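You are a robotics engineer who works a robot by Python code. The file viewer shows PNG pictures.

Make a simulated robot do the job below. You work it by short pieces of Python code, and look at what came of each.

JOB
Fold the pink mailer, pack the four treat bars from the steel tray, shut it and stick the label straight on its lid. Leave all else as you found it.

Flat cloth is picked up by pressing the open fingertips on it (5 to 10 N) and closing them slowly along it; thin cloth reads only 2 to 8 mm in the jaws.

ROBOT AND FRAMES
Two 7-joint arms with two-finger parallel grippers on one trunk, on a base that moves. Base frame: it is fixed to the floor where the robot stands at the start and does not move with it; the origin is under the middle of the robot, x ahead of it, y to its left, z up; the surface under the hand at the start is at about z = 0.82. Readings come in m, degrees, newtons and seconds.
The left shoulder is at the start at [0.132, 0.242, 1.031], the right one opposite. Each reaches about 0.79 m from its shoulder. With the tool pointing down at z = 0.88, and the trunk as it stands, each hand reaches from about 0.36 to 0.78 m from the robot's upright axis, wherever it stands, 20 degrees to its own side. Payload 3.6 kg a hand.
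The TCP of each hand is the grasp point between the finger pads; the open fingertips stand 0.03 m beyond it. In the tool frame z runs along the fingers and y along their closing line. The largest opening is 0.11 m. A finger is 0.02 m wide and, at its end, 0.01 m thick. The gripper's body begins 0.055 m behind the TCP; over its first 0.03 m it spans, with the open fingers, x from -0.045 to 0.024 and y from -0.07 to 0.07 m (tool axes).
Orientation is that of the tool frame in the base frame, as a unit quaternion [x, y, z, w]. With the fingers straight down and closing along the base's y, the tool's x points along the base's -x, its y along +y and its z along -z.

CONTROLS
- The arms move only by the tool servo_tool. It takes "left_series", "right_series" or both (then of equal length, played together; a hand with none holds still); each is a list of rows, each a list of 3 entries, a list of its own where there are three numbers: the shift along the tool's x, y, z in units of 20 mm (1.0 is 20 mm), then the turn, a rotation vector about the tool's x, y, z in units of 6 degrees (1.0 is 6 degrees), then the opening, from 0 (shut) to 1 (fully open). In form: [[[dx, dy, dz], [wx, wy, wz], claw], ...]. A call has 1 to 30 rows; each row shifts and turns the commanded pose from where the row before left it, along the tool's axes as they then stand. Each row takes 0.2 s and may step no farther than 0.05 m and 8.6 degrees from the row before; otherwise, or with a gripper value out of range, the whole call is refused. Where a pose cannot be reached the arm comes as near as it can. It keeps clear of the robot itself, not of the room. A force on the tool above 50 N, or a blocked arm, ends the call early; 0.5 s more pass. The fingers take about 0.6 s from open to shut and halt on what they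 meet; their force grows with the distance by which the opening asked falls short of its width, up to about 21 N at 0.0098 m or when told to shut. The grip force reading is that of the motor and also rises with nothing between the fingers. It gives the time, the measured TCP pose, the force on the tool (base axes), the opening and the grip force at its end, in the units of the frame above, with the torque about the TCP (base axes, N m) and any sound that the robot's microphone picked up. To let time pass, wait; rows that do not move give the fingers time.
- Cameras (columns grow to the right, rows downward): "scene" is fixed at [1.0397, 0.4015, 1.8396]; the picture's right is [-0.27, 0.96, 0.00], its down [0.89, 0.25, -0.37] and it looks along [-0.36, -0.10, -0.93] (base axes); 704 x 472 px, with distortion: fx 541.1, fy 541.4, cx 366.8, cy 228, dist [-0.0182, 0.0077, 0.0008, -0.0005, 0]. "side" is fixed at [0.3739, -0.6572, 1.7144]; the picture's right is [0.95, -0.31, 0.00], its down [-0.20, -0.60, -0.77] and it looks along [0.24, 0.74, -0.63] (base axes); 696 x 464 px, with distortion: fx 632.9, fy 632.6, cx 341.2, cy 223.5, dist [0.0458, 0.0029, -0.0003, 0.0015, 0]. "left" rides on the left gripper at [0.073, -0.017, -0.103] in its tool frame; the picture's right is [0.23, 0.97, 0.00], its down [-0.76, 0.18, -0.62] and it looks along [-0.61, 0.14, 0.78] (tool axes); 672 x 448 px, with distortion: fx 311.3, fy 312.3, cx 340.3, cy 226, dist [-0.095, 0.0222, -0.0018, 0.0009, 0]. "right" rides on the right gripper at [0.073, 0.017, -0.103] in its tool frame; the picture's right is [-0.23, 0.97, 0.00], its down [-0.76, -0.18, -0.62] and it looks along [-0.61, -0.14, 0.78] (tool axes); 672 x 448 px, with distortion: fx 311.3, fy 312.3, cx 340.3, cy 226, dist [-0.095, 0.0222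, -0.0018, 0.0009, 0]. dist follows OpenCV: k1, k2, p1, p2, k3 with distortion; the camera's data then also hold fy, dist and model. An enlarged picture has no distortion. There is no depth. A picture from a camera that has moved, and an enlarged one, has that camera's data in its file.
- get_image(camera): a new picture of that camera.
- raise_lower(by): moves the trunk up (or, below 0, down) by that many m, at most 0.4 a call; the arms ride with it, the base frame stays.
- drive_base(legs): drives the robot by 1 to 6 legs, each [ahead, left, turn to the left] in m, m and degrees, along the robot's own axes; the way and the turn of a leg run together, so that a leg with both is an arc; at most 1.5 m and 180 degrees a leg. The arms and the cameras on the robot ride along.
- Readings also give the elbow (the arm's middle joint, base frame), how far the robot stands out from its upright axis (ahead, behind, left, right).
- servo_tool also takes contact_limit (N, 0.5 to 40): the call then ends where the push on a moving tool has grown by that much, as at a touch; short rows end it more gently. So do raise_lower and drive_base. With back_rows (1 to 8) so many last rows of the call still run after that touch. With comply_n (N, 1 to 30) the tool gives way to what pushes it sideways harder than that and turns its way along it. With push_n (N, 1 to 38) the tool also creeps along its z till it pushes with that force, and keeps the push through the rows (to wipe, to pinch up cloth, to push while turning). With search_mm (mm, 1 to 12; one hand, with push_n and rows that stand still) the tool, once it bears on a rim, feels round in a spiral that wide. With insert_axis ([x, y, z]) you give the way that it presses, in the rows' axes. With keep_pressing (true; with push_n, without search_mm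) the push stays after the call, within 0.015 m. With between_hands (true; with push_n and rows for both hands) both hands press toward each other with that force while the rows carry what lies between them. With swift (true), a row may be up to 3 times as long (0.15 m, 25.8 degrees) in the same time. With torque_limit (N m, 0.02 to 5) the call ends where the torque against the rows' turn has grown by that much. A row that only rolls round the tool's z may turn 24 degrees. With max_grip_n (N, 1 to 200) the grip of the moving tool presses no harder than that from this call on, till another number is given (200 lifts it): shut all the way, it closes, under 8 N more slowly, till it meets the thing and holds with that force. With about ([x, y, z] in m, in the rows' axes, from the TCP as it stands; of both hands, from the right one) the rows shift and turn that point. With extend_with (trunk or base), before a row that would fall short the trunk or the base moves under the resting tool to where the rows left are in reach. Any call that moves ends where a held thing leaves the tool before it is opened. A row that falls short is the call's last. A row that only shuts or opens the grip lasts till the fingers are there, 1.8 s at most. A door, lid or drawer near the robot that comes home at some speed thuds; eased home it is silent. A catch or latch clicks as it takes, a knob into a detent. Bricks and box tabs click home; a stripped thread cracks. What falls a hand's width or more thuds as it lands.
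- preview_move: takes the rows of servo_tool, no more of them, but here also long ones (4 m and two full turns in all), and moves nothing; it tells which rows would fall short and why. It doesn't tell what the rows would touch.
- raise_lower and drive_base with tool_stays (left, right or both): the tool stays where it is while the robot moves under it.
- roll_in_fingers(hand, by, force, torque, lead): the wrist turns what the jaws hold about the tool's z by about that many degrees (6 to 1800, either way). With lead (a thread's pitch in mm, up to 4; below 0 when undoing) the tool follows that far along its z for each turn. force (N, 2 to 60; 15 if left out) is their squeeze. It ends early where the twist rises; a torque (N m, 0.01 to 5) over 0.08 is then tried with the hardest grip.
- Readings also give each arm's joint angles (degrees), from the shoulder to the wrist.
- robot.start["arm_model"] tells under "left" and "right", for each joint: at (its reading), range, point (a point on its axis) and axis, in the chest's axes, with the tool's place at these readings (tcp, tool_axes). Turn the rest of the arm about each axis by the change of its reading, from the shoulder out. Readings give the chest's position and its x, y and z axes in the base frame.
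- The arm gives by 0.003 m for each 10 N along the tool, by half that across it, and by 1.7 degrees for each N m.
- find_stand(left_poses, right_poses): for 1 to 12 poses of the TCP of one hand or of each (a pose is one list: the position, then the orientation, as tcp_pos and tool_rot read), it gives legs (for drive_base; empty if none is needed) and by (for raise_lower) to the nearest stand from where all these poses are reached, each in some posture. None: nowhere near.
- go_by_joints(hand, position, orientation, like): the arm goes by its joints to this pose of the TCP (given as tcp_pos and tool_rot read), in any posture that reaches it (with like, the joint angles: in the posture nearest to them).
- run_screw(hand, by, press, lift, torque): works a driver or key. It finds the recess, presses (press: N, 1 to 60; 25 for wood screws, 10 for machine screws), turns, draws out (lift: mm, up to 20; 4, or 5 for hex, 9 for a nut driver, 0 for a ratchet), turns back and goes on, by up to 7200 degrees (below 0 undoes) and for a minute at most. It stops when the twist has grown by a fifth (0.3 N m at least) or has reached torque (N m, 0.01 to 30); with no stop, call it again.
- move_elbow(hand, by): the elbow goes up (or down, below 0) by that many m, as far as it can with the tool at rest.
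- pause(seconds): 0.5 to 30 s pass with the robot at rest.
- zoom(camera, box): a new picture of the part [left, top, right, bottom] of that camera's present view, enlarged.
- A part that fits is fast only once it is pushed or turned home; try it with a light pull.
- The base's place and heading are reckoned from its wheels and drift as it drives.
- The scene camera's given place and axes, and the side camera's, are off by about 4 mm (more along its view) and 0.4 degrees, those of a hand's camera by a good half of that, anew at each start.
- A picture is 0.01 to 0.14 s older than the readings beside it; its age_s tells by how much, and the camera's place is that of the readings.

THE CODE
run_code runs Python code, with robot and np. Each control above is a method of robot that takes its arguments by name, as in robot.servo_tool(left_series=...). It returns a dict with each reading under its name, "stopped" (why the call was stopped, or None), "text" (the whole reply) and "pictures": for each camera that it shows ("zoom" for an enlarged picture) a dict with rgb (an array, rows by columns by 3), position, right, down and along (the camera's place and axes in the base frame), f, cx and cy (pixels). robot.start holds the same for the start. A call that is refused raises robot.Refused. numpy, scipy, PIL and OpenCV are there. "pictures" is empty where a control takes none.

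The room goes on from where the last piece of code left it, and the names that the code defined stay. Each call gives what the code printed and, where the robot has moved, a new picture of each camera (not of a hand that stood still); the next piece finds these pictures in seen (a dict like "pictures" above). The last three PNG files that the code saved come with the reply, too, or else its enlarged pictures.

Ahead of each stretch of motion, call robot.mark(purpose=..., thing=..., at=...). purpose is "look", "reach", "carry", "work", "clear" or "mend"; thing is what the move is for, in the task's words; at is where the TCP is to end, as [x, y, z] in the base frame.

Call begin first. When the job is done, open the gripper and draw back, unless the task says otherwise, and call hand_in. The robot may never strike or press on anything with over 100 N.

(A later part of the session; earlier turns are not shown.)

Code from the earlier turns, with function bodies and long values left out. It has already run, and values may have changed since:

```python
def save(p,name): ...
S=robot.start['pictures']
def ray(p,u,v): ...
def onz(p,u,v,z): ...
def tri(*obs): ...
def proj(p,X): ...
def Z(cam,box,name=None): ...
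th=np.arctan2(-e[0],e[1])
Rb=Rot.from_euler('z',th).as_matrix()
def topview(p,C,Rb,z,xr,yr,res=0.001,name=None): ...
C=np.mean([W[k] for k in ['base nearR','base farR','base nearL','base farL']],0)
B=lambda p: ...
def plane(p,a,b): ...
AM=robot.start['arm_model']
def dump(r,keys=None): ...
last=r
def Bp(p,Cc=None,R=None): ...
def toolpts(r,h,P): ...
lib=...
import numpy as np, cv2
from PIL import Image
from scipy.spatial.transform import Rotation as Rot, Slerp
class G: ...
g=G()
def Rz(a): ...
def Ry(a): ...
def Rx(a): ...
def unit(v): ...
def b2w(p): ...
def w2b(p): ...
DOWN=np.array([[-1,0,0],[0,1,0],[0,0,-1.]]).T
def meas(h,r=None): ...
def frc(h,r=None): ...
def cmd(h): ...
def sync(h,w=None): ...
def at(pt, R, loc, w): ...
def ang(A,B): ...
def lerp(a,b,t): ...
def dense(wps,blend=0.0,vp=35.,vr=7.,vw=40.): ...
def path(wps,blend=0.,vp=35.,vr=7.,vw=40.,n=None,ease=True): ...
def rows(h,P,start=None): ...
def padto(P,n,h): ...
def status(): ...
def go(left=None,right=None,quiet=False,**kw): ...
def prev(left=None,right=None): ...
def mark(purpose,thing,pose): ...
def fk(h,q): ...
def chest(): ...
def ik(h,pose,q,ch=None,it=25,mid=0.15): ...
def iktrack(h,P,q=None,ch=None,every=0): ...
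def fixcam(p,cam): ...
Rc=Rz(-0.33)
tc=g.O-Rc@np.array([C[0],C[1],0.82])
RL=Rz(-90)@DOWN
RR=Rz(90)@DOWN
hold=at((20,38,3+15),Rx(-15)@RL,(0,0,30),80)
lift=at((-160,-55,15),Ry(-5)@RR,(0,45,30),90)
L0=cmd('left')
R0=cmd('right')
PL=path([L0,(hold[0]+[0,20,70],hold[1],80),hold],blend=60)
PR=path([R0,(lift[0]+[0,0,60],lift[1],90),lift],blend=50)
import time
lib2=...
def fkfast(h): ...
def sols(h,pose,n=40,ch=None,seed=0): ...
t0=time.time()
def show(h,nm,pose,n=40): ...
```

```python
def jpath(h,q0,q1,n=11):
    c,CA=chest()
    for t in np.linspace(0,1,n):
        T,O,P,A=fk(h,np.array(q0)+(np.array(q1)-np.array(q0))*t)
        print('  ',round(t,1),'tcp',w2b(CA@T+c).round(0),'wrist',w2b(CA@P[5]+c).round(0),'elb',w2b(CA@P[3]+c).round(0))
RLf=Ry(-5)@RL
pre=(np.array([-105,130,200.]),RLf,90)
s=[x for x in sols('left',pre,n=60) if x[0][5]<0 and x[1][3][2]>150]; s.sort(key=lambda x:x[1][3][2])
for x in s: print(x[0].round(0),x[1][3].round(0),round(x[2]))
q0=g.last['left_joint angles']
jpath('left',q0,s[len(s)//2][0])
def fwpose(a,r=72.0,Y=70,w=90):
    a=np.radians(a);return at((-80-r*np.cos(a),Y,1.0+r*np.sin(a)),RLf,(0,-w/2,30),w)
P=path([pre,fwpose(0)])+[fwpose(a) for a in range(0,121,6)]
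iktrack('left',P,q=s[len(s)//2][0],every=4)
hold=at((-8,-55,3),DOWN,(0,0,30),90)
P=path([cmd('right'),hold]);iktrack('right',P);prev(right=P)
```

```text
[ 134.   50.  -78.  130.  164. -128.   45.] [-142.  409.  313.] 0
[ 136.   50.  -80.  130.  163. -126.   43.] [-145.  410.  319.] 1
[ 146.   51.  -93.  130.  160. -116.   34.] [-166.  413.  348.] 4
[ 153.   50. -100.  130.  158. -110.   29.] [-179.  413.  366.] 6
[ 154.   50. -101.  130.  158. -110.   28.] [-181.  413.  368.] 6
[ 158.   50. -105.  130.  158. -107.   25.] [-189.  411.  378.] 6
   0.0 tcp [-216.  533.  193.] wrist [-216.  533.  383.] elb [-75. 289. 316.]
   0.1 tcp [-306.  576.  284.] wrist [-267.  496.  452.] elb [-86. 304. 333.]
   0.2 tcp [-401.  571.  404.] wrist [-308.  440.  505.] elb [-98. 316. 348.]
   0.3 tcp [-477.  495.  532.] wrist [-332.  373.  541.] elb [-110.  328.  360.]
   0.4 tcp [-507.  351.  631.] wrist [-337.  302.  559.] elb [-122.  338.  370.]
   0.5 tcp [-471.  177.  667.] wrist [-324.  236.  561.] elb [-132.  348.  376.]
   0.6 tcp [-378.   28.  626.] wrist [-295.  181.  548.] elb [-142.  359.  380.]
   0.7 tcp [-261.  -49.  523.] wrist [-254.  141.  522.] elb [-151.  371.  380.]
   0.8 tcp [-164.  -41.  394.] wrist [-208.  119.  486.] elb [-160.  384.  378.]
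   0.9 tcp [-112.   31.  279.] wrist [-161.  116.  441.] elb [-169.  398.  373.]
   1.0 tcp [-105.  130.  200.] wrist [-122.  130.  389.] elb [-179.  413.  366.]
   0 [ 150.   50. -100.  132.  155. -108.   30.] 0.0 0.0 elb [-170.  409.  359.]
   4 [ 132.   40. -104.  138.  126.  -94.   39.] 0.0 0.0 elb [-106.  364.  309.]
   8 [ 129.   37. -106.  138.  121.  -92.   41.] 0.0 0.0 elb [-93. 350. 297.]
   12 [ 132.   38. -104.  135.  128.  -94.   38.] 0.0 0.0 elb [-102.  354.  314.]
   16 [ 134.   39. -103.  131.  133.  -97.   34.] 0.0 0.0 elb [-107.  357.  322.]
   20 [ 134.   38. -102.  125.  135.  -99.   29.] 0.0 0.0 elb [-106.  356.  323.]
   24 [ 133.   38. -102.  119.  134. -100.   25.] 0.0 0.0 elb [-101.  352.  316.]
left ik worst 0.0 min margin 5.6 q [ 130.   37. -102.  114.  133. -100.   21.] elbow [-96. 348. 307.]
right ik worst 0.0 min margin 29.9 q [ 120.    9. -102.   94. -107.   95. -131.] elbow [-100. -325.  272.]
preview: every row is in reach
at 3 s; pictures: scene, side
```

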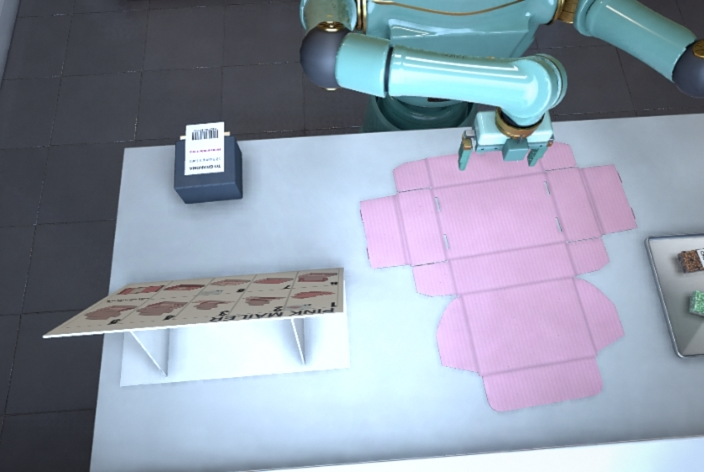

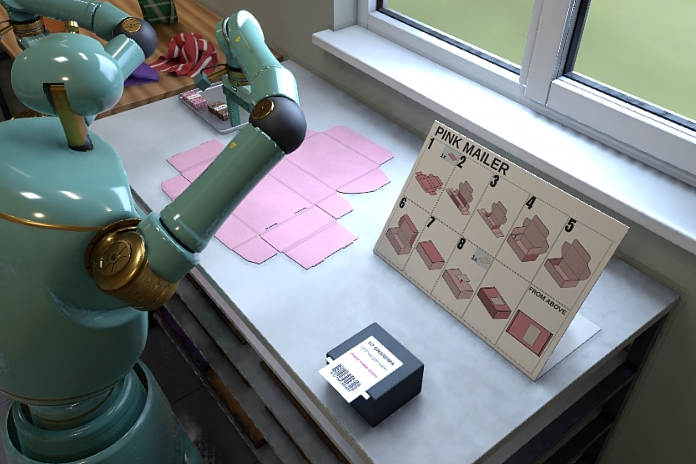

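```python
for pos,R in (((-130,300,190),Ry(-15)@Rz(-60)@DOWN),((-100,250,170),Ry(-15)@Rz(-75)@DOWN),((-110,200,160),Ry(-10)@RL)):
    pre=(np.array(pos,float),R,90)
    s=[x for x in sols('left',pre,n=60) if x[0][5]<0 and x[1][3][2]>150]; s.sort(key=lambda x:x[1][3][2])
    print(pos)
    for x in s: print(x[0].round(0),x[1][3].round(0),round(x[2]))
```

```text
(-130, 300, 190)
[  63.   95.   -3.  140.  160. -130.   43.] [-329.  516.  253.] 4
[ 54. 121.  -8. 140. 148. -94.  13.] [-404.  481.  357.] 4
[ 48. 145. -14. 140. 151. -68. -13.] [-441.  402.  444.] 2
[ 48. 146. -14. 140. 152. -67. -14.] [-442.  397.  447.] 1
(-100, 250, 170)
[ 101.   75.  -45.  141.  161. -143.   52.] [-232.  493.  221.] 3
[ 101.   76.  -45.  141.  161. -142.   51.] [-233.  494.  221.] 3
[ 102.   76.  -46.  141.  160. -142.   51.] [-233.  494.  222.] 3
[ 103.   76.  -47.  141.  160. -141.   50.] [-235.  494.  224.] 3
[ 104.   76.  -48.  141.  159. -140.   50.] [-236.  495.  225.] 3
[ 137.   79.  -84.  141.  152. -127.   38.] [-258.  500.  257.] 3
[ 145.   79.  -92.  141.  150. -125.   36.] [-262.  501.  263.] 3
[ 151.   79.  -99.  141.  150. -123.   35.] [-265.  501.  268.] 3
[ 152.   79. -100.  141.  149. -122.   35.] [-266.  501.  268.] 3
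[ 20. 112.  26. 141. 142. -99.  17.] [-312.  489.  340.] 3
(-110, 200, 160)
[ 113.   66.  -59.  141.  162. -139.   46.] [-184.  465.  239.] 2
[ 113.   66.  -60.  141.  162. -139.   46.] [-184.  466.  240.] 2
[ 113.   66.  -60.  141.  162. -138.   46.] [-185.  466.  240.] 2
[ 115.   66.  -62.  141.  161. -137.   45.] [-187.  467.  243.] 3
[ 117.   67.  -65.  141.  159. -135.   43.] [-190.  468.  248.] 3
[ 140.   68.  -90.  141.  152. -120.   30.] [-214.  474.  288.] 3
[ 151.   68. -102.  141.  149. -114.   25.] [-225.  474.  306.] 3
[ 152.   68. -103.  141.  149. -113.   25.] [-226.  474.  307.] 3
[ 160.   67. -112.  141.  148. -109.   21.] [-235.  473.  322.] 3
[ 22. 146.  14. 141. 150. -61. -22.] [-335.  375.  476.] 1
at 3 s; pictures: none, as the robot has not moved
```

```python
for lean in(25,35):
    RH=Rx(-lean)@RL
    holdL=at((30,20,3),RH,(10,0,30),80)
    for nm,p in(('hold',holdL),('pre',(holdL[0]+[-10,70,110],RH,80))):
        s=[x for x in sols('left',p,n=60) if x[1][3][2]>130]; s.sort(key=lambda x:(np.sign(x[0][5]),x[1][3][2]))
        print(lean,nm,p[0])
        for x in s[::2]: print('  ',x[0].round(0),x[1][3].round(0),round(x[2]))
RF=Ry(-4)@RL
def fwpose(a,r=72.0,Y=-72,w=90,cx=-80.,cz=1.0):
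    a=np.radians(a);return at((cx-r*np.cos(a),Y,cz+r*np.sin(a)),RF,(0,-w/2,30),w)
p0=fwpose(0,r=80,cz=10)
PR=path([cmd('right'),(p0[0]+[0,0,50],RF,90),p0],blend=50)
iktrack('right',PR+[fwpose(a) for a in range(0,121,6)],every=5);prev(right=PR+[fwpose(a) for a in range(0,121,12)])
```

```text
25 hold [30.     23.6155 34.4154]
   [  87.   38.  -64.  107.  117. -100.   11.] [-95. 354. 130.] 37
   [ 126.   38. -115.  107.  127.  -59.   -9.] [-92. 355. 283.] 32
   [  88.   38.  -65.  107. -123.   99.  130.] [-94. 355. 134.] 37
   [  95.   40.  -74.  107. -117.   91.  133.] [-92. 362. 160.] 37
   [  96.   40.  -76.  107. -115.   90.  134.] [-92. 363. 166.] 37
   [ 117.   41. -102.  107.  -95.   68.  139.] [-90. 364. 246.] 33
   [ 120.   40. -106.  107.  -92.   66.  139.] [-90. 362. 256.] 33
   [ 131.   36. -121.  107.  -79.   54.  138.] [-94. 348. 302.] 26
   [ 135.   34. -126.  107.  -73.   50.  137.] [-96. 339. 320.] 21
   [ 146.   25. -143.  107.  -47.   37.  124.] [-106.  298.  373.] 4
25 pre [ 20.      93.6155 144.4154]
   [  88.   41.  -43.  110.  142. -129.   27.] [-102.  375.  148.] 22
   [ 104.   49.  -65.  110.  139. -108.   12.] [-116.  405.  208.] 25
   [ 135.   51. -104.  110.  143.  -82.   -7.] [-142.  414.  303.] 21
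   [ 152.   46. -128.  110.  152.  -68.  -21.] [-160.  396.  363.] 12
   [  85.   39.  -38.  109. -137.  136.  110.] [-100.  365.  135.] 27
   [  97.   47.  -55.  109. -117.  116.  120.] [-110.  395.  183.] 35
   [  99.   48.  -58.  109. -115.  113.  121.] [-112.  399.  191.] 35
   [ 105.   50.  -66.  109. -108.  106.  124.] [-117.  406.  212.] 35
   [ 112.   51.  -75.  109. -102.  100.  125.] [-123.  412.  233.] 35
   [126.  52. -93. 109. -91.  89. 126.] [-134.  416.  275.] 35
   [130.  52. -99. 109. -87.  85. 126.] [-138.  415.  289.] 35
   [ 134.   51. -103.  109.  -84.   82.  126.] [-141.  414.  300.] 35
   [ 146.   48. -119.  109.  -73.   73.  124.] [-152.  405.  339.] 24
   [ 157.   42. -135.  109.  -58.   64.  118.] [-166.  385.  383.] 12
35 hold [30.     29.0158 33.3103]
   [106.  47. -92. 109. 121. -65. -10.] [-107.  393.  204.] 35
   [ 140.   35. -137.  109.  150.  -34.  -43.] [-107.  346.  336.] 10
   [ 144.   31. -143.  109.  159.  -31.  -52.] [-108.  332.  353.] 4
   [  91.   45.  -73.  109. -107.   79.  132.] [-111.  388.  151.] 35
   [  92.   46.  -74.  109. -107.   78.  132.] [-111.  389.  154.] 35
   [102.  47. -87. 109. -98.  68. 134.] [-108.  393.  190.] 35
   [ 114.   46. -102.  109.  -87.   58.  135.] [-106.  390.  231.] 35
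   [ 118.   45. -107.  109.  -83.   54.  134.] [-105.  387.  246.] 35
   [ 126.   43. -118.  109.  -74.   47.  133.] [-105.  379.  276.] 29
   [ 132.   41. -125.  109.  -66.   42.  130.] [-105.  370.  297.] 22
   [ 142.   33. -140.  109.  -43.   32.  117.] [-108.  340.  344.] 7
35 pre [ 20.      99.0158 143.3103]
   [  82.   45.  -38.  111.  139. -117.   15.] [-122.  395.  130.] 25
   [120.  58. -89. 111. 142. -81. -10.] [-151.  437.  253.] 22
   [ 153.   50. -132.  111.  157.  -60.  -33.] [-173.  417.  351.] 7
   [  91.   52.  -51.  111. -108.  104.  121.] [-131.  417.  168.] 33
   [100.  55. -63. 111. -99.  95. 123.] [-138.  428.  197.] 33
   [102.  56. -66. 111. -97.  93. 124.] [-139.  430.  204.] 33
   [111.  57. -77. 111. -91.  87. 124.] [-145.  435.  228.] 33
   [118.  58. -86. 111. -86.  82. 124.] [-149.  437.  247.] 33
   [125.  58. -94. 111. -81.  78. 123.] [-153.  437.  264.] 33
   [ 129.   57. -100.  111.  -78.   75.  123.] [-156.  437.  276.] 33
   [ 136.   56. -109.  111.  -73.   71.  122.] [-160.  435.  295.] 33
   [ 153.   51. -131.  111.  -56.   60.  115.] [-172.  419.  349.] 16
   [ 161.   44. -144.  111.  -42.   54.  107.] [-181.  397.  386.] 3
   0 [ 140.    7.  -94.   85.  -96.  114. -137.] 0.0 0.0 elb [-137. -309.  374.]
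   5 [ 134.   13.  -91.  102. -101.  107.  -88.] 0.0 0.0 elb [-127. -341.  345.]
   10 [ 127.   16.  -90.  116. -108.  104.  -42.] 0.0 0.0 elb [-118. -358.  311.]
   15 [ 118.   16.  -97.  121. -118.   99.  -21.] 0.0 0.0 elb [-105. -359.  261.]
   20 [ 122.   16.  -93.  119. -114.  102.  -25.] 0.0 0.0 elb [-110. -361.  283.]
   25 [ 125.   16.  -93.  112. -111.  104.  -32.] 0.0 0.0 elb [-114. -360.  299.]
   30 [ 126.   15.  -94.  104. -110.  104.  -40.] 0.0 0.0 elb [-114. -354.  304.]
   35 [ 125.   13.  -96.   96. -110.  103.  -46.] 0.0 0.0 elb [-110. -345.  297.]
right ik worst 0.0 min margin 21.5 q [ 125.   13.  -96.   96. -110.  103.  -46.] elbow [-110. -345.  297.]
preview: every row is in reach
at 3 s; pictures: scene, side
```

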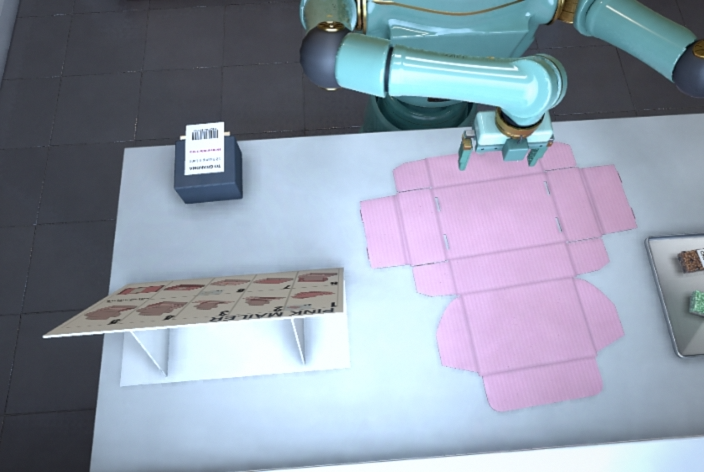

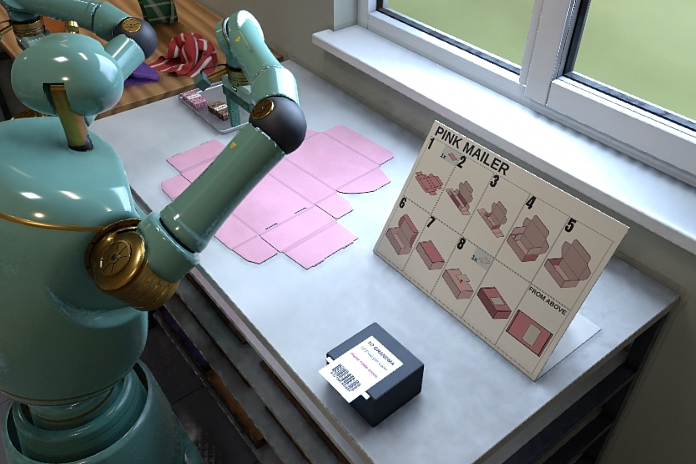

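```python
mark('reach','front wall of the pink mailer',p0)
go(right=PR)
RH=Rx(-25)@RL
preL=(np.array([15,130,185.]),RH,110)
s=[x for x in sols('left',preL,n=60) if x[0][5]<0 and 200<x[1][3][2]<330]; s.sort(key=lambda x:-x[2]); print([x[0].round(0) for x in s[:3]])
mark('reach','base of the pink mailer, to hold it down',preL)
try:
    r=robot.go_by_joints(hand='left',position=[float(x) for x in b2w(preL[0])],orientation=[float(x) for x in Rot.from_matrix(g.R@RH).as_quat()],like=[float(x) for x in s[0][0]])
    g.last=r;sync('left');status()
except robot.Refused as e: print('refused',e)
```

```text
left tcp [-216.1  533.6  190.2] err [ 0.3  0.1 -0.4] rot err [ 0.   0.1 -0. ] F,T [-0.2 -0.5 -0.3] [-0.   -0.01 -0.04] w 0.11 0.0 q [126.4, 15.3, 65.9, 109.4, 22.0, 126.4, 4.4] elb [-78. 290. 314.]
right tcp [-116.   -73.2   43.4] err [ 1.3 -1.2  0.3] rot err [-0.2  0.1  0.2] F,T [-0.1 -0.2  0.6] [ 0.01  0.02 -0.02] w 0.0902 0.1 q [119.6, 15.8, -95.5, 122.4, -116.6, 99.9, -20.1] elb [-107. -358.  268.]
t 6.2 stopped None chest [-399.  -32.  218.] ["right joints allow a turn about the tool's z of: [220.0, -150.0]"]
[array([ 109.,   54.,  -64.,  108.,  149., -114.,   12.]), array([ 108.,   53.,  -62.,  108.,  149., -115.,   13.]), array([129.,  57., -89., 108., 150., -98.,  -1.])]
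refused it found no way there; nothing moved
at 6 s; pictures: scene, right, side
```

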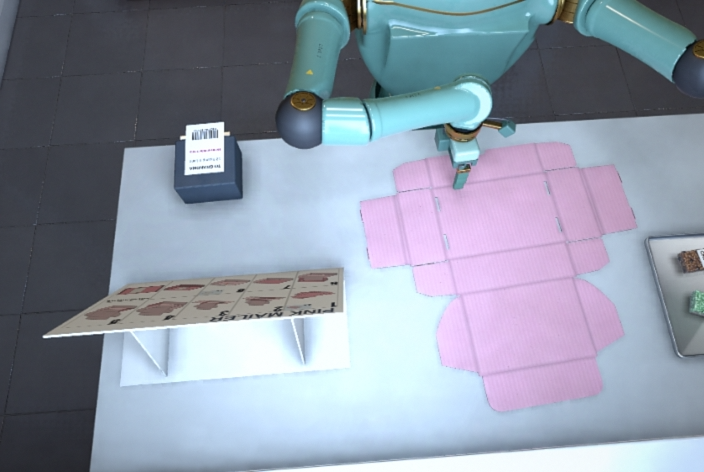

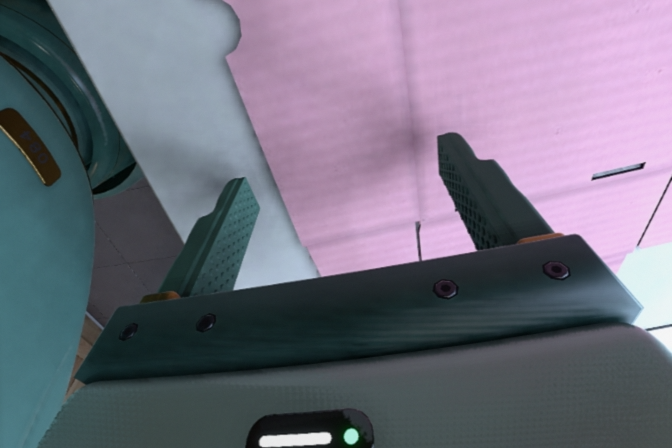

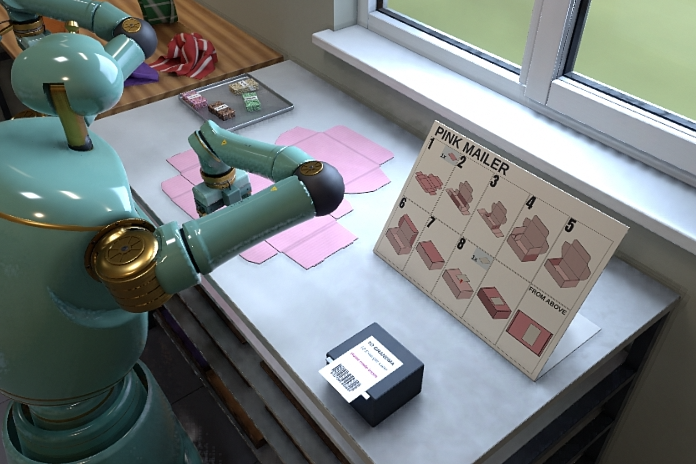

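```python
from scipy.optimize import differential_evolution
def fkb(h,Q):
    T0,O0,P0,A0=g.Z[h];n=len(Q);R=np.tile(np.eye(3),(n,1,1));t=np.zeros((n,3));P=[]
    for i in range(7):
        P.append(R@P0[i]+t);Ri=Rot.from_rotvec(np.radians(Q[:,i:i+1])*A0[i]).as_matrix()
        t=np.einsum('nij,nj->ni',R,P0[i]-Ri@P0[i])+t;R=R@Ri
    c,CA=chest()
    return w2b((R@T0+t)@CA.T+c),g.R.T@CA@R@O0,w2b(np.stack(P,1)@CA.T+c)
q0=np.array(g.last['left_joint angles']);ts=np.linspace(0,1,15)[:,None]
goal=at((30,20,3),RH,(10,0,30),80)
def ev(q1,v=False):
    T,O,P=fkb('left',q0+(q1-q0)*ts);a,b=T[0],T[-1];u=np.clip((T-a)@(b-a)/((b-a)@(b-a)),0,1)
    dev=np.linalg.norm(T-(a+u[:,None]*(b-a)),axis=1).max();sink=min(a[2],b[2])-T[:,2].min()
    L=np.linalg.norm(np.diff(T,axis=0),axis=1).sum();rest=np.linalg.norm(b-goal[0]);ra=ang(O[-1],RH)
    pen=max(0,dev-165)+max(0,sink-30)+max(0,150-P[:,3,2].min())+max(0,150-T[:,2].min())+max(0,150-P[:,5,2].min())+max(0,130-T[:,1].min())
    if v: print('dev',dev,'sink',sink,'L',L,'rest',rest,'ra',ra);print(np.hstack([T,P[:,5],P[:,3],O[:,:,2]]).round(1))
    return L+rest+3*ra+20*pen
for nm,bd in(('B',[(50,160),(-10,100),(-120,-35),(20,125),(40,155),(-130,-25),(-90,90)]),('A',[(50,160),(-10,100),(-120,-35),(20,125),(-150,-20),(25,130),(-160,160)])):
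    res=differential_evolution(ev,bd,seed=1,maxiter=60,popsize=10,polish=False);print(nm,res.x.round(0),res.fun);ev(res.x,True)
    if nm=='B': qB=res.x
```

```text
B [157.  80. -35.  57. 155. -31.  29.] 2261.671172741033
dev 160.08608287136119 sink 0.0 L 792.2577858610837 rest 999.7829109738158 ra 156.54349196871124
[[-215.3  533.1  192.8 -215.4  532.9  382.7  -74.5  289.3  315.3    0.     0.    -1. ]
 [-251.1  582.8  234.7 -239.4  539.3  419.3  -86.2  312.3  325.6   -0.1    0.2   -1. ]
 [-291.6  626.3  285.2 -262.9  541.9  452.9  -99.7  334.3  334.3   -0.2    0.4   -0.9]
 [-334.4  660.3  343.6 -284.5  541.7  483.3 -114.7  355.3  341.2   -0.3    0.6   -0.7]
 [-375.8  682.7  408.  -303.2  539.9  510.2 -130.8  375.2  346.1   -0.4    0.8   -0.5]
 [-411.8  692.9  475.5 -318.2  538.   533.3 -147.7  394.   349.    -0.5    0.8   -0.3]
 [-438.6  692.2  542.4 -329.3  537.2  552.6 -165.4  411.7  349.7   -0.6    0.8   -0.1]
 [-453.6  683.8  604.7 -336.3  538.9  567.8 -183.4  428.1  348.4   -0.6    0.8    0.2]
 [-455.6  671.3  659.  -339.8  544.1  578.5 -201.6  443.4  344.9   -0.6    0.7    0.4]
 [-445.6  658.8  702.2 -340.1  553.6  584.3 -219.8  457.5  339.3   -0.6    0.6    0.6]
 [-425.9  649.5  732.2 -338.2  567.8  584.8 -237.7  470.2  331.5   -0.5    0.4    0.8]
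 [-399.8  645.8  747.8 -334.9  586.7  579.3 -255.2  481.7  321.6   -0.3    0.3    0.9]
 [-371.3  648.3  749.  -331.1  609.9  567.4 -272.1  491.9  309.7   -0.2    0.2    1. ]
 [-343.8  656.9  736.5 -327.5  636.5  548.3 -288.2  500.6  295.8   -0.1    0.1    1. ]
 [-320.2  670.4  711.7 -324.9  665.5  521.8 -303.5  507.9  280.     0.     0.     1. ]]
A [146.  54. -35. 125. -59. 130. 159.] 1092.3418982738563
dev 163.3814583830314 sink 0.0 L 571.0815186688812 rest 505.9491432350687 ra 5.1037454566354095
[[-215.3  533.1  192.8 -215.4  532.9  382.7  -74.5  289.3  315.3    0.     0.    -1. ]
 [-259.8  528.7  222.8 -246.8  523.   412.2  -81.8  302.4  323.5   -0.1    0.    -1. ]
 [-301.6  516.1  250.5 -276.1  508.4  438.6  -89.6  314.9  331.    -0.1    0.    -1. ]
 [-339.4  496.   275.7 -302.5  489.7  461.9  -97.9  327.   337.8   -0.2    0.    -1. ]
 [-371.8  469.7  298.  -325.4  467.8  482.2 -106.5  338.5  343.7   -0.2    0.    -1. ]
 [-397.9  438.4  317.2 -344.1  443.4  499.3 -115.4  349.6  348.8   -0.3   -0.    -1. ]
 [-416.9  403.7  333.4 -358.4  417.5  513.6 -124.5  360.2  353.    -0.3   -0.1   -0.9]
 [-428.4  367.1  346.6 -367.9  390.8  525.1 -133.6  370.5  356.4   -0.3   -0.1   -0.9]
 [-432.3  330.3  356.7 -372.7  364.3  533.8 -142.8  380.5  358.8   -0.3   -0.2   -0.9]
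 [-428.7  294.7  363.9 -372.8  338.6  540.1 -152.   390.1  360.2   -0.3   -0.2   -0.9]
 [-418.3  261.7  368.4 -368.5  314.6  543.9 -161.1  399.6  360.7   -0.3   -0.3   -0.9]
 [-401.7  232.5  370.1 -360.1  292.8  545.4 -170.2  408.8  360.3   -0.2   -0.3   -0.9]
 [-380.1  208.   369.3 -348.1  273.8  544.7 -179.1  417.8  358.9   -0.2   -0.3   -0.9]
 [-354.4  188.9  366.  -333.   257.9  541.7 -188.   426.6  356.5   -0.1   -0.4   -0.9]
 [-325.9  175.6  360.3 -315.4  245.4  536.6 -196.8  435.3  353.1   -0.1   -0.4   -0.9]]
at 6 s; pictures: none, as the robot has not moved
```

```python
RH=Rx(-42)@RR
goal=at((30,25,3),RH,(-10,0,30),80)
for nm,p in(('hold',goal),('pre',(goal[0]+[-20,80,150],Rx(-25)@RR,80))):
    s=[x for x in sols('left',p,n=60) if x[1][3][2]>150 and x[0][5]>0]; s.sort(key=lambda x:x[1][3][2])
    print(nm,p[0])
    for x in s[::2]: print('  ',x[0].round(0),x[1][3].round(0),round(x[2]))
ev(s[len(s)//2][0],True)
def ev2(q1,v=False):
    T,O,P=fkb('left',q0+(q1-q0)*ts);a,b=T[0],T[-1];u=np.clip((T-a)@(b-a)/((b-a)@(b-a)),0,1)
    dev=np.linalg.norm(T-(a+u[:,None]*(b-a)),axis=1).max();sink=min(a[2],b[2])-T[:,2].min()
    L=np.linalg.norm(np.diff(T,axis=0),axis=1).sum();rest=np.linalg.norm(b-goal[0]);ra=ang(O[-1],RH)
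    pen=max(0,dev-185)+max(0,sink-30)+max(0,150-P[:,3,2].min())+max(0,150-T[:,2].min())+max(0,150-P[:,5,2].min())+max(0,110-T[:,1].min())
    if v: print('dev',dev,'sink',sink,'L',L,'rest',rest,'ra',ra);print(np.hstack([T,P[:,5],P[:,3],O[:,:,2]]).round(1))
    return 0.3*L+rest+1.5*ra+20*pen
res=differential_evolution(ev2,[(50,165),(-10,100),(-130,-35),(20,138),(-150,-20),(25,150),(-160,160)],seed=2,maxiter=100,popsize=10,polish=False);print(res.x.round(0),res.fun);ev2(res.x,True)
```

```text
hold [30.     37.6425 31.9857]
   [ 93.  51. -79. 110. -96.  66. -51.] [-125.  409.  162.] 34
   [ 98.  51. -84. 110. -92.  63. -50.] [-123.  410.  175.] 34
   [106.  51. -94. 110. -86.  56. -50.] [-121.  410.  200.] 34
   [110.  51. -99. 110. -82.  53. -51.] [-119.  409.  214.] 34
   [ 116.   50. -108.  110.  -76.   48.  -52.] [-118.  406.  235.] 34
   [ 119.   49. -111.  110.  -73.   46.  -53.] [-117.  404.  244.] 34
pre [ 10.     117.6425 181.9857]
   [  89.   40.  -35.  109. -139.  145.  -76.] [-100.  374.  153.] 19
   [  95.   46.  -44.  109. -125.  131.  -67.] [-110.  394.  178.] 33
   [  97.   47.  -47.  109. -121.  127.  -65.] [-113.  400.  188.] 35
   [ 103.   50.  -56.  109. -113.  119.  -62.] [-121.  411.  209.] 35
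   [ 107.   52.  -61.  109. -108.  115.  -61.] [-126.  416.  222.] 35
   [ 113.   54.  -69.  109. -103.  109.  -59.] [-133.  422.  240.] 35
   [ 116.   54.  -73.  109. -100.  106.  -59.] [-136.  424.  249.] 35
   [124.  55. -84. 109. -93. 100. -58.] [-145.  428.  272.] 35
   [131.  55. -92. 109. -89.  95. -58.] [-151.  429.  288.] 35
   [132.  55. -93. 109. -88.  95. -58.] [-152.  429.  291.] 35
   [ -8. 142.  30. 109. -43.  64. -75.] [-208.  373.  431.] 5
dev 365.1396066922649 sink 0.0 L 1016.3357893488021 rest 171.1916785792563 ra 16.999999979016508
[[-215.3  533.1  192.8 -215.4  532.9  382.7  -74.5  289.3  315.3    0.     0.    -1. ]
 [-272.1  526.   236.4 -236.2  517.7  422.7  -77.8  301.4  313.9   -0.2    0.    -1. ]
 [-320.3  503.2  283.3 -250.7  494.9  459.8  -81.2  312.6  312.2   -0.4    0.    -0.9]
 [-356.4  466.   330.4 -257.8  465.9  492.8  -84.6  323.1  310.    -0.5    0.    -0.9]
 [-377.5  416.8  374.2 -257.1  432.1  520.2  -88.   332.9  307.3   -0.6   -0.1   -0.8]
 [-382.1  359.2  411.1 -248.5  395.5  541.2  -91.4  342.3  304.    -0.7   -0.2   -0.7]
 [-369.6  297.4  438.  -232.3  357.8  554.6  -94.8  351.2  300.    -0.7   -0.3   -0.6]
 [-341.2  236.1  452.3 -209.4  320.9  559.6  -98.2  360.   295.3   -0.7   -0.4   -0.6]
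 [-299.2  179.9  452.1 -180.9  286.3  555.8 -101.8  368.6  289.9   -0.6   -0.6   -0.5]
 [-247.2  133.1  436.8 -148.3  255.8  542.9 -105.6  377.3  283.7   -0.5   -0.6   -0.6]
 [-189.4   99.   406.9 -113.4  230.5  520.9 -109.9  386.1  276.9   -0.4   -0.7   -0.6]
 [-130.5   79.9  363.7  -78.1  211.6  490.2 -114.7  395.1  269.4   -0.3   -0.7   -0.7]
 [ -75.    77.   309.7  -44.4  199.7  451.4 -120.3  404.3  261.4   -0.2   -0.6   -0.7]
 [ -27.1   90.   248.   -14.4  195.1  405.7 -126.9  413.8  253.    -0.1   -0.6   -0.8]
 [  10.   117.6  182.    10.   198.   354.1 -134.4  423.5  244.3   -0.    -0.4   -0.9]]
[  99.   32.  -35.  138. -103.  149.  -26.] 547.2991498005644
dev 184.9440429354988 sink 0.0 L 614.4177354527834 rest 304.74729759408586 ra 38.81768771376235
[[-215.3  533.1  192.8 -215.4  532.9  382.7  -74.5  289.3  315.3    0.     0.    -1. ]
 [-257.2  516.2  219.4 -231.2  515.3  407.6  -73.4  293.8  308.4   -0.1    0.    -1. ]
 [-291.2  491.2  247.4 -242.5  493.   431.   -72.4  297.9  301.4   -0.3   -0.    -1. ]
 [-316.6  459.2  274.4 -249.5  466.7  451.9  -71.5  301.7  294.2   -0.4   -0.    -0.9]
 [-333.   422.   298.4 -252.   437.2  469.6  -70.6  305.1  286.8   -0.4   -0.1   -0.9]
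 [-340.8  381.2  317.8 -250.6  405.2  483.3  -69.8  308.3  279.    -0.5   -0.1   -0.9]
 [-340.6  338.7  331.2 -245.5  371.5  492.4  -69.1  311.3  270.9   -0.5   -0.2   -0.8]
 [-333.5  296.3  337.6 -237.5  336.9  496.4  -68.6  314.1  262.5   -0.5   -0.2   -0.8]
 [-320.9  255.8  336.6 -227.1  302.3  495.1  -68.2  316.8  253.6   -0.5   -0.2   -0.8]
 [-304.3  218.6  328.1 -215.2  268.4  488.3  -68.   319.5  244.4   -0.5   -0.3   -0.8]
 [-285.3  185.8  312.6 -202.6  236.   476.1  -68.2  322.2  234.7   -0.4   -0.3   -0.9]
 [-265.4  158.5  291.  -190.   205.7  458.8  -68.7  325.   224.6   -0.4   -0.2   -0.9]
 [-246.1  137.   264.1 -178.4  178.2  436.8  -69.6  327.9  214.2   -0.4   -0.2   -0.9]
 [-228.4  121.5  233.3 -168.4  153.9  410.6  -71.1  331.   203.5   -0.3   -0.2   -0.9]
 [-213.3  112.   199.8 -160.7  133.1  381.1  -73.1  334.4  192.4   -0.3   -0.1   -1. ]]
at 6 s; pictures: none, as the robot has not moved
```

```python
def gbj(h,pose,like):
    try:
        r=robot.go_by_joints(hand=h,position=[float(x) for x in b2w(pose[0])],orientation=[float(x) for x in Rot.from_matrix(g.R@pose[1]).as_quat()],like=[float(x) for x in like])
        g.last=r;sync(h);status();return True
    except robot.Refused as e: print('refused',pose[0],e);return False
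cands=[((10,120,185),Rx(-25)@RR),((-40,150,230),Rx(-20)@RR),((-110,150,240),Rx(-15)@Rz(60)@DOWN),((-170,130,230),Rx(-10)@Rz(60)@DOWN)]
for pos,R in cands:
    p=(np.array(pos,float),R,110)
    s=[x for x in sols('left',p,n=50) if 190<x[1][3][2]<330 and x[0][5]>0 and x[0][1]<85 and x[0][2]<-30]; s.sort(key=lambda x:-x[2]+0.2*abs(x[1][3][2]-230))
    if not s: print('none',pos);continue
    print(s[0][0].round(0))
    mark('reach','base of the pink mailer, to hold it down',p)
    if gbj('left',p,s[0][0]): break
```

```text
[ 113.   54.  -69.  109. -103.  110.  -60.]
refused [ 10. 120. 185.] it found no way there; nothing moved
[ 109.   54.  -51.  114. -115.  135.  -65.]
left tcp [-40.1 150.4 228.9] err [0. 0. 0.] rot err [0. 0. 0.] F,T [0.4 0.1 0.5] [0.   0.05 0.01] w 0.11 0.1 q [110.8, 54.0, -52.6, 114.2, -113.2, 133.8, -64.6] elb [-138.  426.  235.]
right tcp [-115.8  -73.3   43.6] err [ 1.4 -1.3  0.5] rot err [-0.1  0.1  0.2] F,T [ 0.7  0.7 -0.8] [ 0.    0.01 -0.01] w 0.0902 0.1 q [118.8, 15.9, -94.7, 122.4, -117.5, 101.1, -20.7] elb [-110. -358.  264.]
t 10.2 stopped None chest [-399.  -32.  218.] []
at 10 s; pictures: scene, left, side
```

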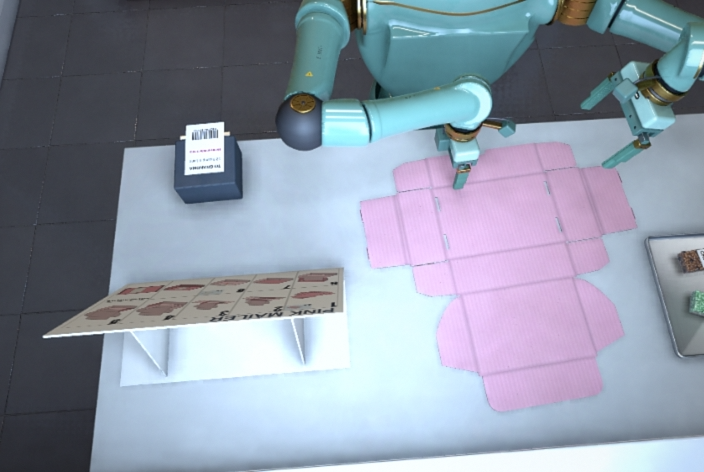

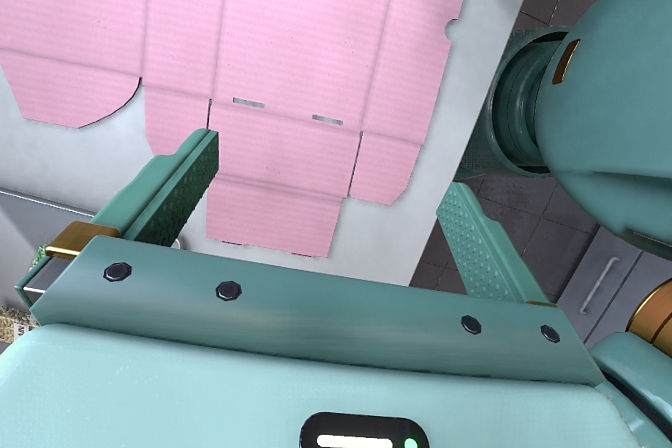

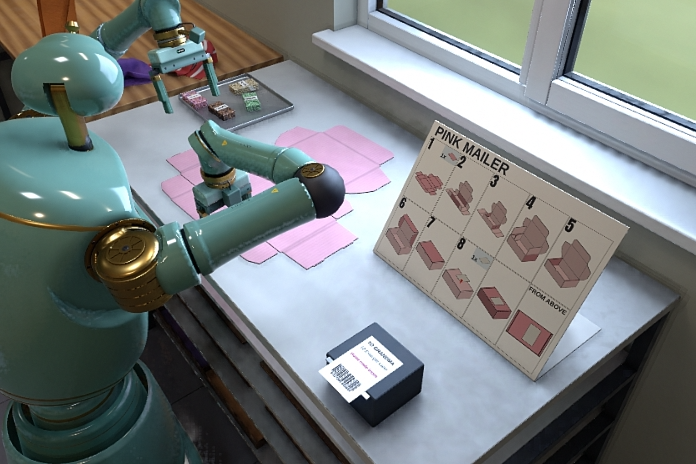

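```python
lib3=r'''
T2=1.5
def rr(s,P): return [(x,s*y) for x,y in P]
# panels: name -> (parent, hinge point (flat XY), outward direction, outline in flat XY)
def panels():
    D={'base':(None,None,None,[(-80,-124),(80,-124),(80,124),(-80,124)]),
    'F':('base',(-80,0),(-1,0),[(-80,-120),(-152,-120),(-152,120),(-80,120)]),
    'B':('base',(80,0),(1,0),[(80,-120),(153.3,-120),(153.3,120),(80,120)]),
    'lid':('B',(153.3,0),(1,0),[(153.3,-112),(307,-112),(307,112),(153.3,112)]),
    'tuck':('lid',(307,0),(1,0),[(307,-107),(355,-106),(366,-102),(372.5,-90),(372.5,90),(366,102),(355,106),(307,107)])}
    for n,s in(('L',1),('R',-1)):
        D['F'+n]=('F',(0,s*120),(0,s),rr(s,[(-83,120),(-83,191),(-86,194.5),(-135,194.5),(-146.5,170),(-150,120)]))
        D['B'+n]=('B',(0,s*120),(0,s),rr(s,[(83,120),(83,191),(86,194.5),(135,194.5),(146.5,170),(150,120)]))
        D['o'+n]=('base',(0,s*124),(0,s),rr(s,[(-80.5,124),(-80.5,197),(80.5,197),(80.5,124)]))
        D['s'+n]=('o'+n,(0,s*197),(0,s),rr(s,[(-75,197),(-75,204),(75,204),(75,197)]))
        D['i'+n]=('s'+n,(0,s*204),(0,s),rr(s,[(-75,204),(-73.3,274),(73.3,274),(75,204)]))
        D['d'+n]=('lid',(0,s*112),(0,s),rr(s,[(154.5,112),(157,125),(168,142),(190,160),(220.5,176),(277.5,176),(299.5,112)]))
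    return D
PAN=panels()
def xf(A,n):   # flat (x,y,z) -> work frame
    if n=='base': return Rz(A.get('yaw',0)),np.array([A.get('x',0),A.get('y',0),0.])
    par,hp,d,_=PAN[n];R,t=xf(A,par);hp=np.array([hp[0],hp[1],T2]);ax=np.cross([d[0],d[1],0],[0,0,1])
    Ri=cv2.Rodrigues(ax*np.radians(float(A.get(n,0))))[0]
    return R@Ri,R@(hp-Ri@hp)+t
def ppt(A,n,x,y,z=T2):
    R,t=xf(A,n);return R@np.array([x,y,z],float)+t
def outline(A,n,z=T2):
    R,t=xf(A,n);return np.array([(x,y,z) for x,y in PAN[n][3]],float)@R.T+t
def pj(p,P): return proj(p,b2w(P))
def overlay(p,A,name,z=3.,only=None,extra=None,col=(0,160,0)):
    im=np.ascontiguousarray(np.asarray(p['rgb']).astype(np.uint8)).copy()
    for n in (only or PAN):
        O=outline(A,n,z)
        for a,b in zip(O,np.roll(O,-1,0)):
            P=a+(b-a)*np.linspace(0,1,int(np.linalg.norm(b-a)/4)+2)[:,None]
            d=b2w(P)-p['position'];ok=d@p['along']>0.5*np.linalg.norm(d,axis=1)
            for u in pj(p,P)[ok]: cv2.circle(im,(int(u[0]*16),int(u[1]*16)),13,col,-1,cv2.LINE_AA,4)
    if extra is not None:
        for u in pj(p,extra): cv2.circle(im,(int(u[0]*16),int(u[1]*16)),30,(255,0,0),-1,cv2.LINE_AA,4)
    Image.fromarray(im).save(name)
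def tips(h):
    p,R=meas(h);w=g.last[h+'_gripper_width']*500
    return np.array([p+R@[sx*10,sy*w,30] for sx in(1,-1) for sy in(1,-1)])
def ZZ(cam,box,name=None): return fixcam(Z(cam,box,name),cam)
def ZB(cam,ctr,rad,name=None):   # zoom round a work-frame point
    p=fixcam(S[cam],cam) if cam in('scene','side') else g.robot.get_image(camera=cam)['pictures'][cam]
    u=pj(p,[ctr])[0];d=np.linalg.norm(b2w(ctr)-p['position']);k=rad/1000/d*p['f'];H,Wd=p['rgb'].shape[:2]
    return ZZ(cam,[max(0,u[0]-1.5*k),max(0,u[1]-k),min(Wd,u[0]+1.5*k),min(H,u[1]+k)],name)
def bz(p,u,v,z): return w2b(onz(p,u,v,g.O[2]+z/1000)).round(1)
def btri(*o):
    x,e=tri(*o);return w2b(x).round(1),e
'''
exec(lib3)
A={}
pr=robot.get_image(camera='right')['pictures']['right'];pl=robot.get_image(camera='left')['pictures']['left']
overlay(pl,A,'a.png',extra=tips('left'))
p=ZZ('right',[170,0,490,290]);overlay(p,A,'b.png',extra=tips('right'))
p=ZB('scene',(0,0,0),200);overlay(p,A,'c.png',extra=np.vstack([tips('right'),tips('left')]))
```

```text
at 10 s; pictures: a.png, b.png, c.png
```

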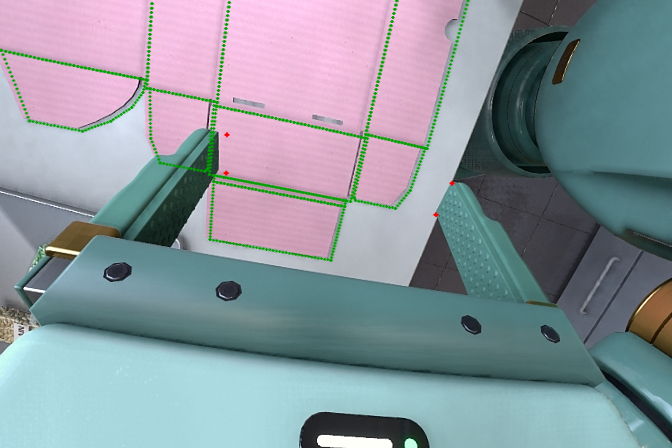

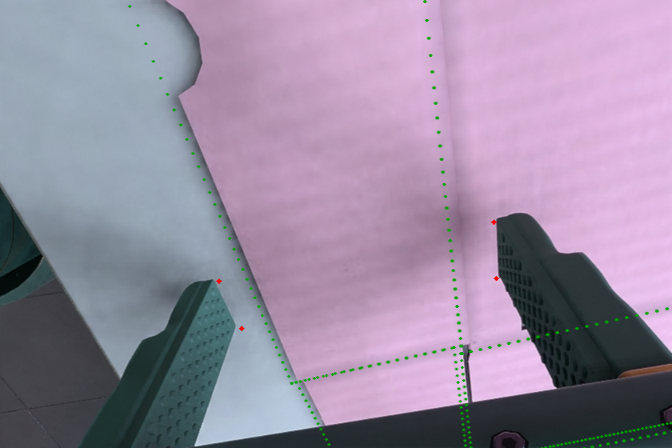

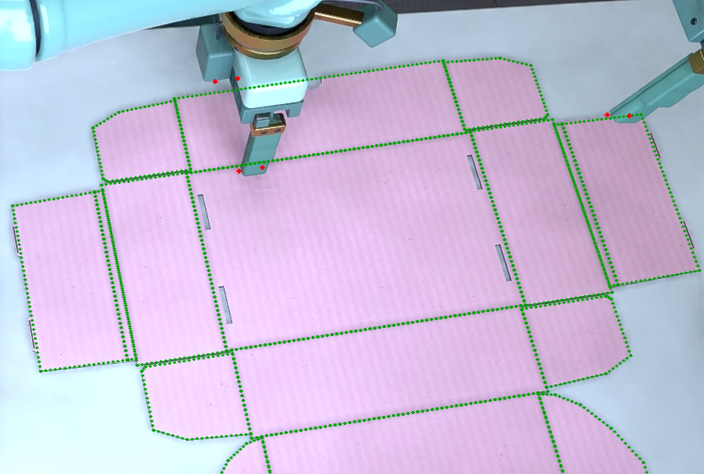

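```python
sync('left');sync('right')
RH=Rx(-42)@RR
hL=lambda z:at((30,25,z),RH,(-10,0,30),80)
PL=path([cmd('left'),(hL(10)[0]+[0,15,45],RH,80),hL(10)],blend=40)
PR=path([cmd('right'),at((-155,-72,6),RF,(0,-45,30),90)],n=len(PL))
prev(PL,PR)
mark('reach','base of the pink mailer, to hold it down',hL(3))
go(PL,PR)
```

```text
preview: every row is in reach
left tcp [29.9 36.4 39.4] err [-0.1 -1.2  0.4] rot err [-0.2 -0.3 -0. ] F,T [-0.8 -0.2 -0.3] [ 0.   -0.01 -0.02] w 0.0801 0.1 q [72.0, 42.4, -47.7, 110.0, -116.4, 90.0, -56.3] elb [-134.  385.   83.]
right tcp [-112.9  -69.8   38.5] err [-0.7  2.2 -0.6] rot err [-0.1  0.1  0.2] F,T [-0.1  0.5  0.5] [ 0.02  0.06 -0.01] w 0.0902 0.1 q [118.3, 15.4, -95.3, 121.5, -118.0, 100.6, -20.8] elb [-107. -358.  259.]
t 12.5 stopped None chest [-399.  -32.  218.] ["left joints allow a turn about the tool's z of: [120.0, -260.0]", "right joints allow a turn about the tool's z of: [220.0, -160.0]"]
at 13 s; pictures: scene, right, left, side
```

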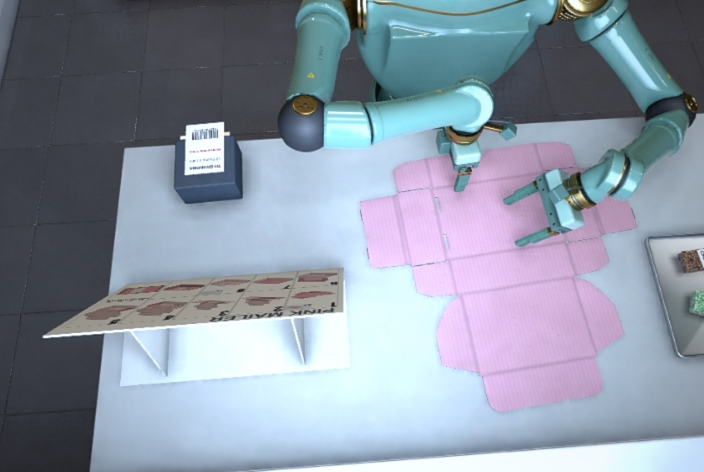

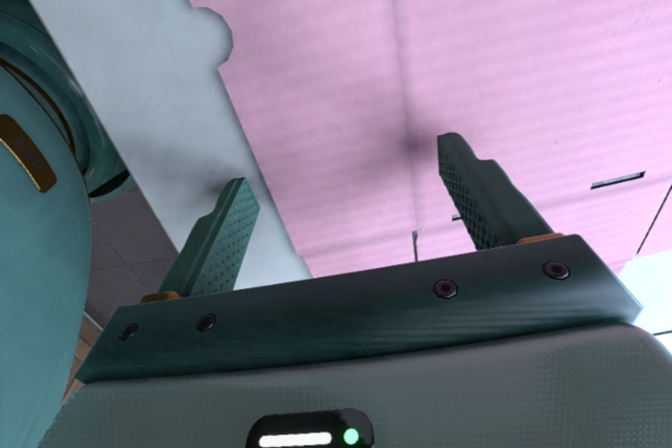

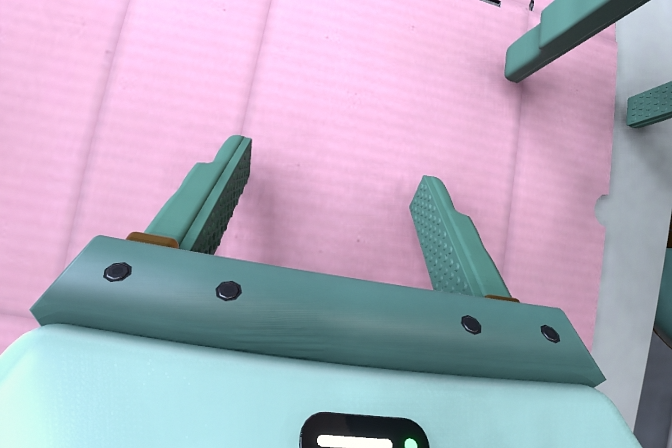

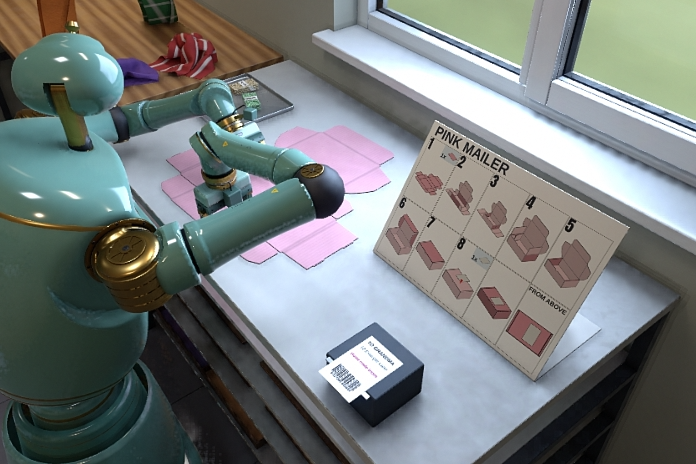

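```python
def shift(h,d,n=1,w=None,ease=False):
    p,R,w0=cmd(h);return path([(p,R,w0),(p+np.array(d,float),R,w0 if w is None else w)],n=n,ease=ease)
def elbow(h,by):
    g.last=robot.move_elbow(hand=h,by=by)
elbow('left',0.15);status()
mark('work','base of the pink mailer, to hold it down',hL(0))
r=go(left=shift('left',(0,0,-14),n=7),contact_limit=9)
print('tips',tips('left').round(1))
```

```text
left tcp [31.4 36.3 39.4] err [ 1.4 -1.3  0.4] rot err [-0.4 -0.  -0. ] F,T [ 0.4 -0.4  0.3] [ 0.02  0.01 -0.03] w 0.0801 0.0 q [115.3, 50.2, -104.1, 110.1, -77.6, 50.9, -51.2] elb [-119.  408.  230.]
right tcp [-112.3  -71.3   36.7] err [-0.1  0.7 -2.4] rot err [-0.2  0.3  0.1] F,T [1.  0.4 0.2] [ 0.02  0.04 -0.03] w 0.0902 0.1 q [118.4, 15.4, -95.2, 121.5, -117.9, 100.7, -20.8] elb [-104. -357.  259.]
t 14.2 stopped None chest [-400.  -32.  216.] []
left tcp [30.6 36.6 32.5] err [0. 0. 0.] rot err [0. 0. 0.] F,T [-0.5  0.8  2.9] [-0.02  0.12 -0.02] w 0.0801 0.1 q [113.9, 50.1, -104.0, 109.8, -78.0, 50.2, -51.5] elb [-116.  405.  226.]
right tcp [-114.   -70.1   37.6] err [-1.8  1.9 -1.5] rot err [-0.1  0.1  0.1] F,T [0.7 0.1 0.3] [-0.01  0.    0.01] w 0.0902 0.2 q [118.4, 15.4, -95.2, 121.5, -117.9, 100.7, -20.8] elb [-104. -357.  259.]
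t 16.4 stopped stopped in row 7 (left hand): the force on the tool changed by as much as was asked; the commanded pose now lies on the row's line, as far along as the tool got chest [-399.  -33.  216.] ["left joints allow a turn about the tool's z of: [120.0, -260.0]", "stopped in row 7 (left hand): the force on the tool changed by as much as was asked; the commanded pose now lies on the row's line, as far along as the tool got"]
tips [[-9.6  9.1 17.1]
 [70.5  8.9 17.1]
 [-9.5 23.9  3.6]
 [70.6 23.7  3.6]]
at 16 s; pictures: scene, left, side
```

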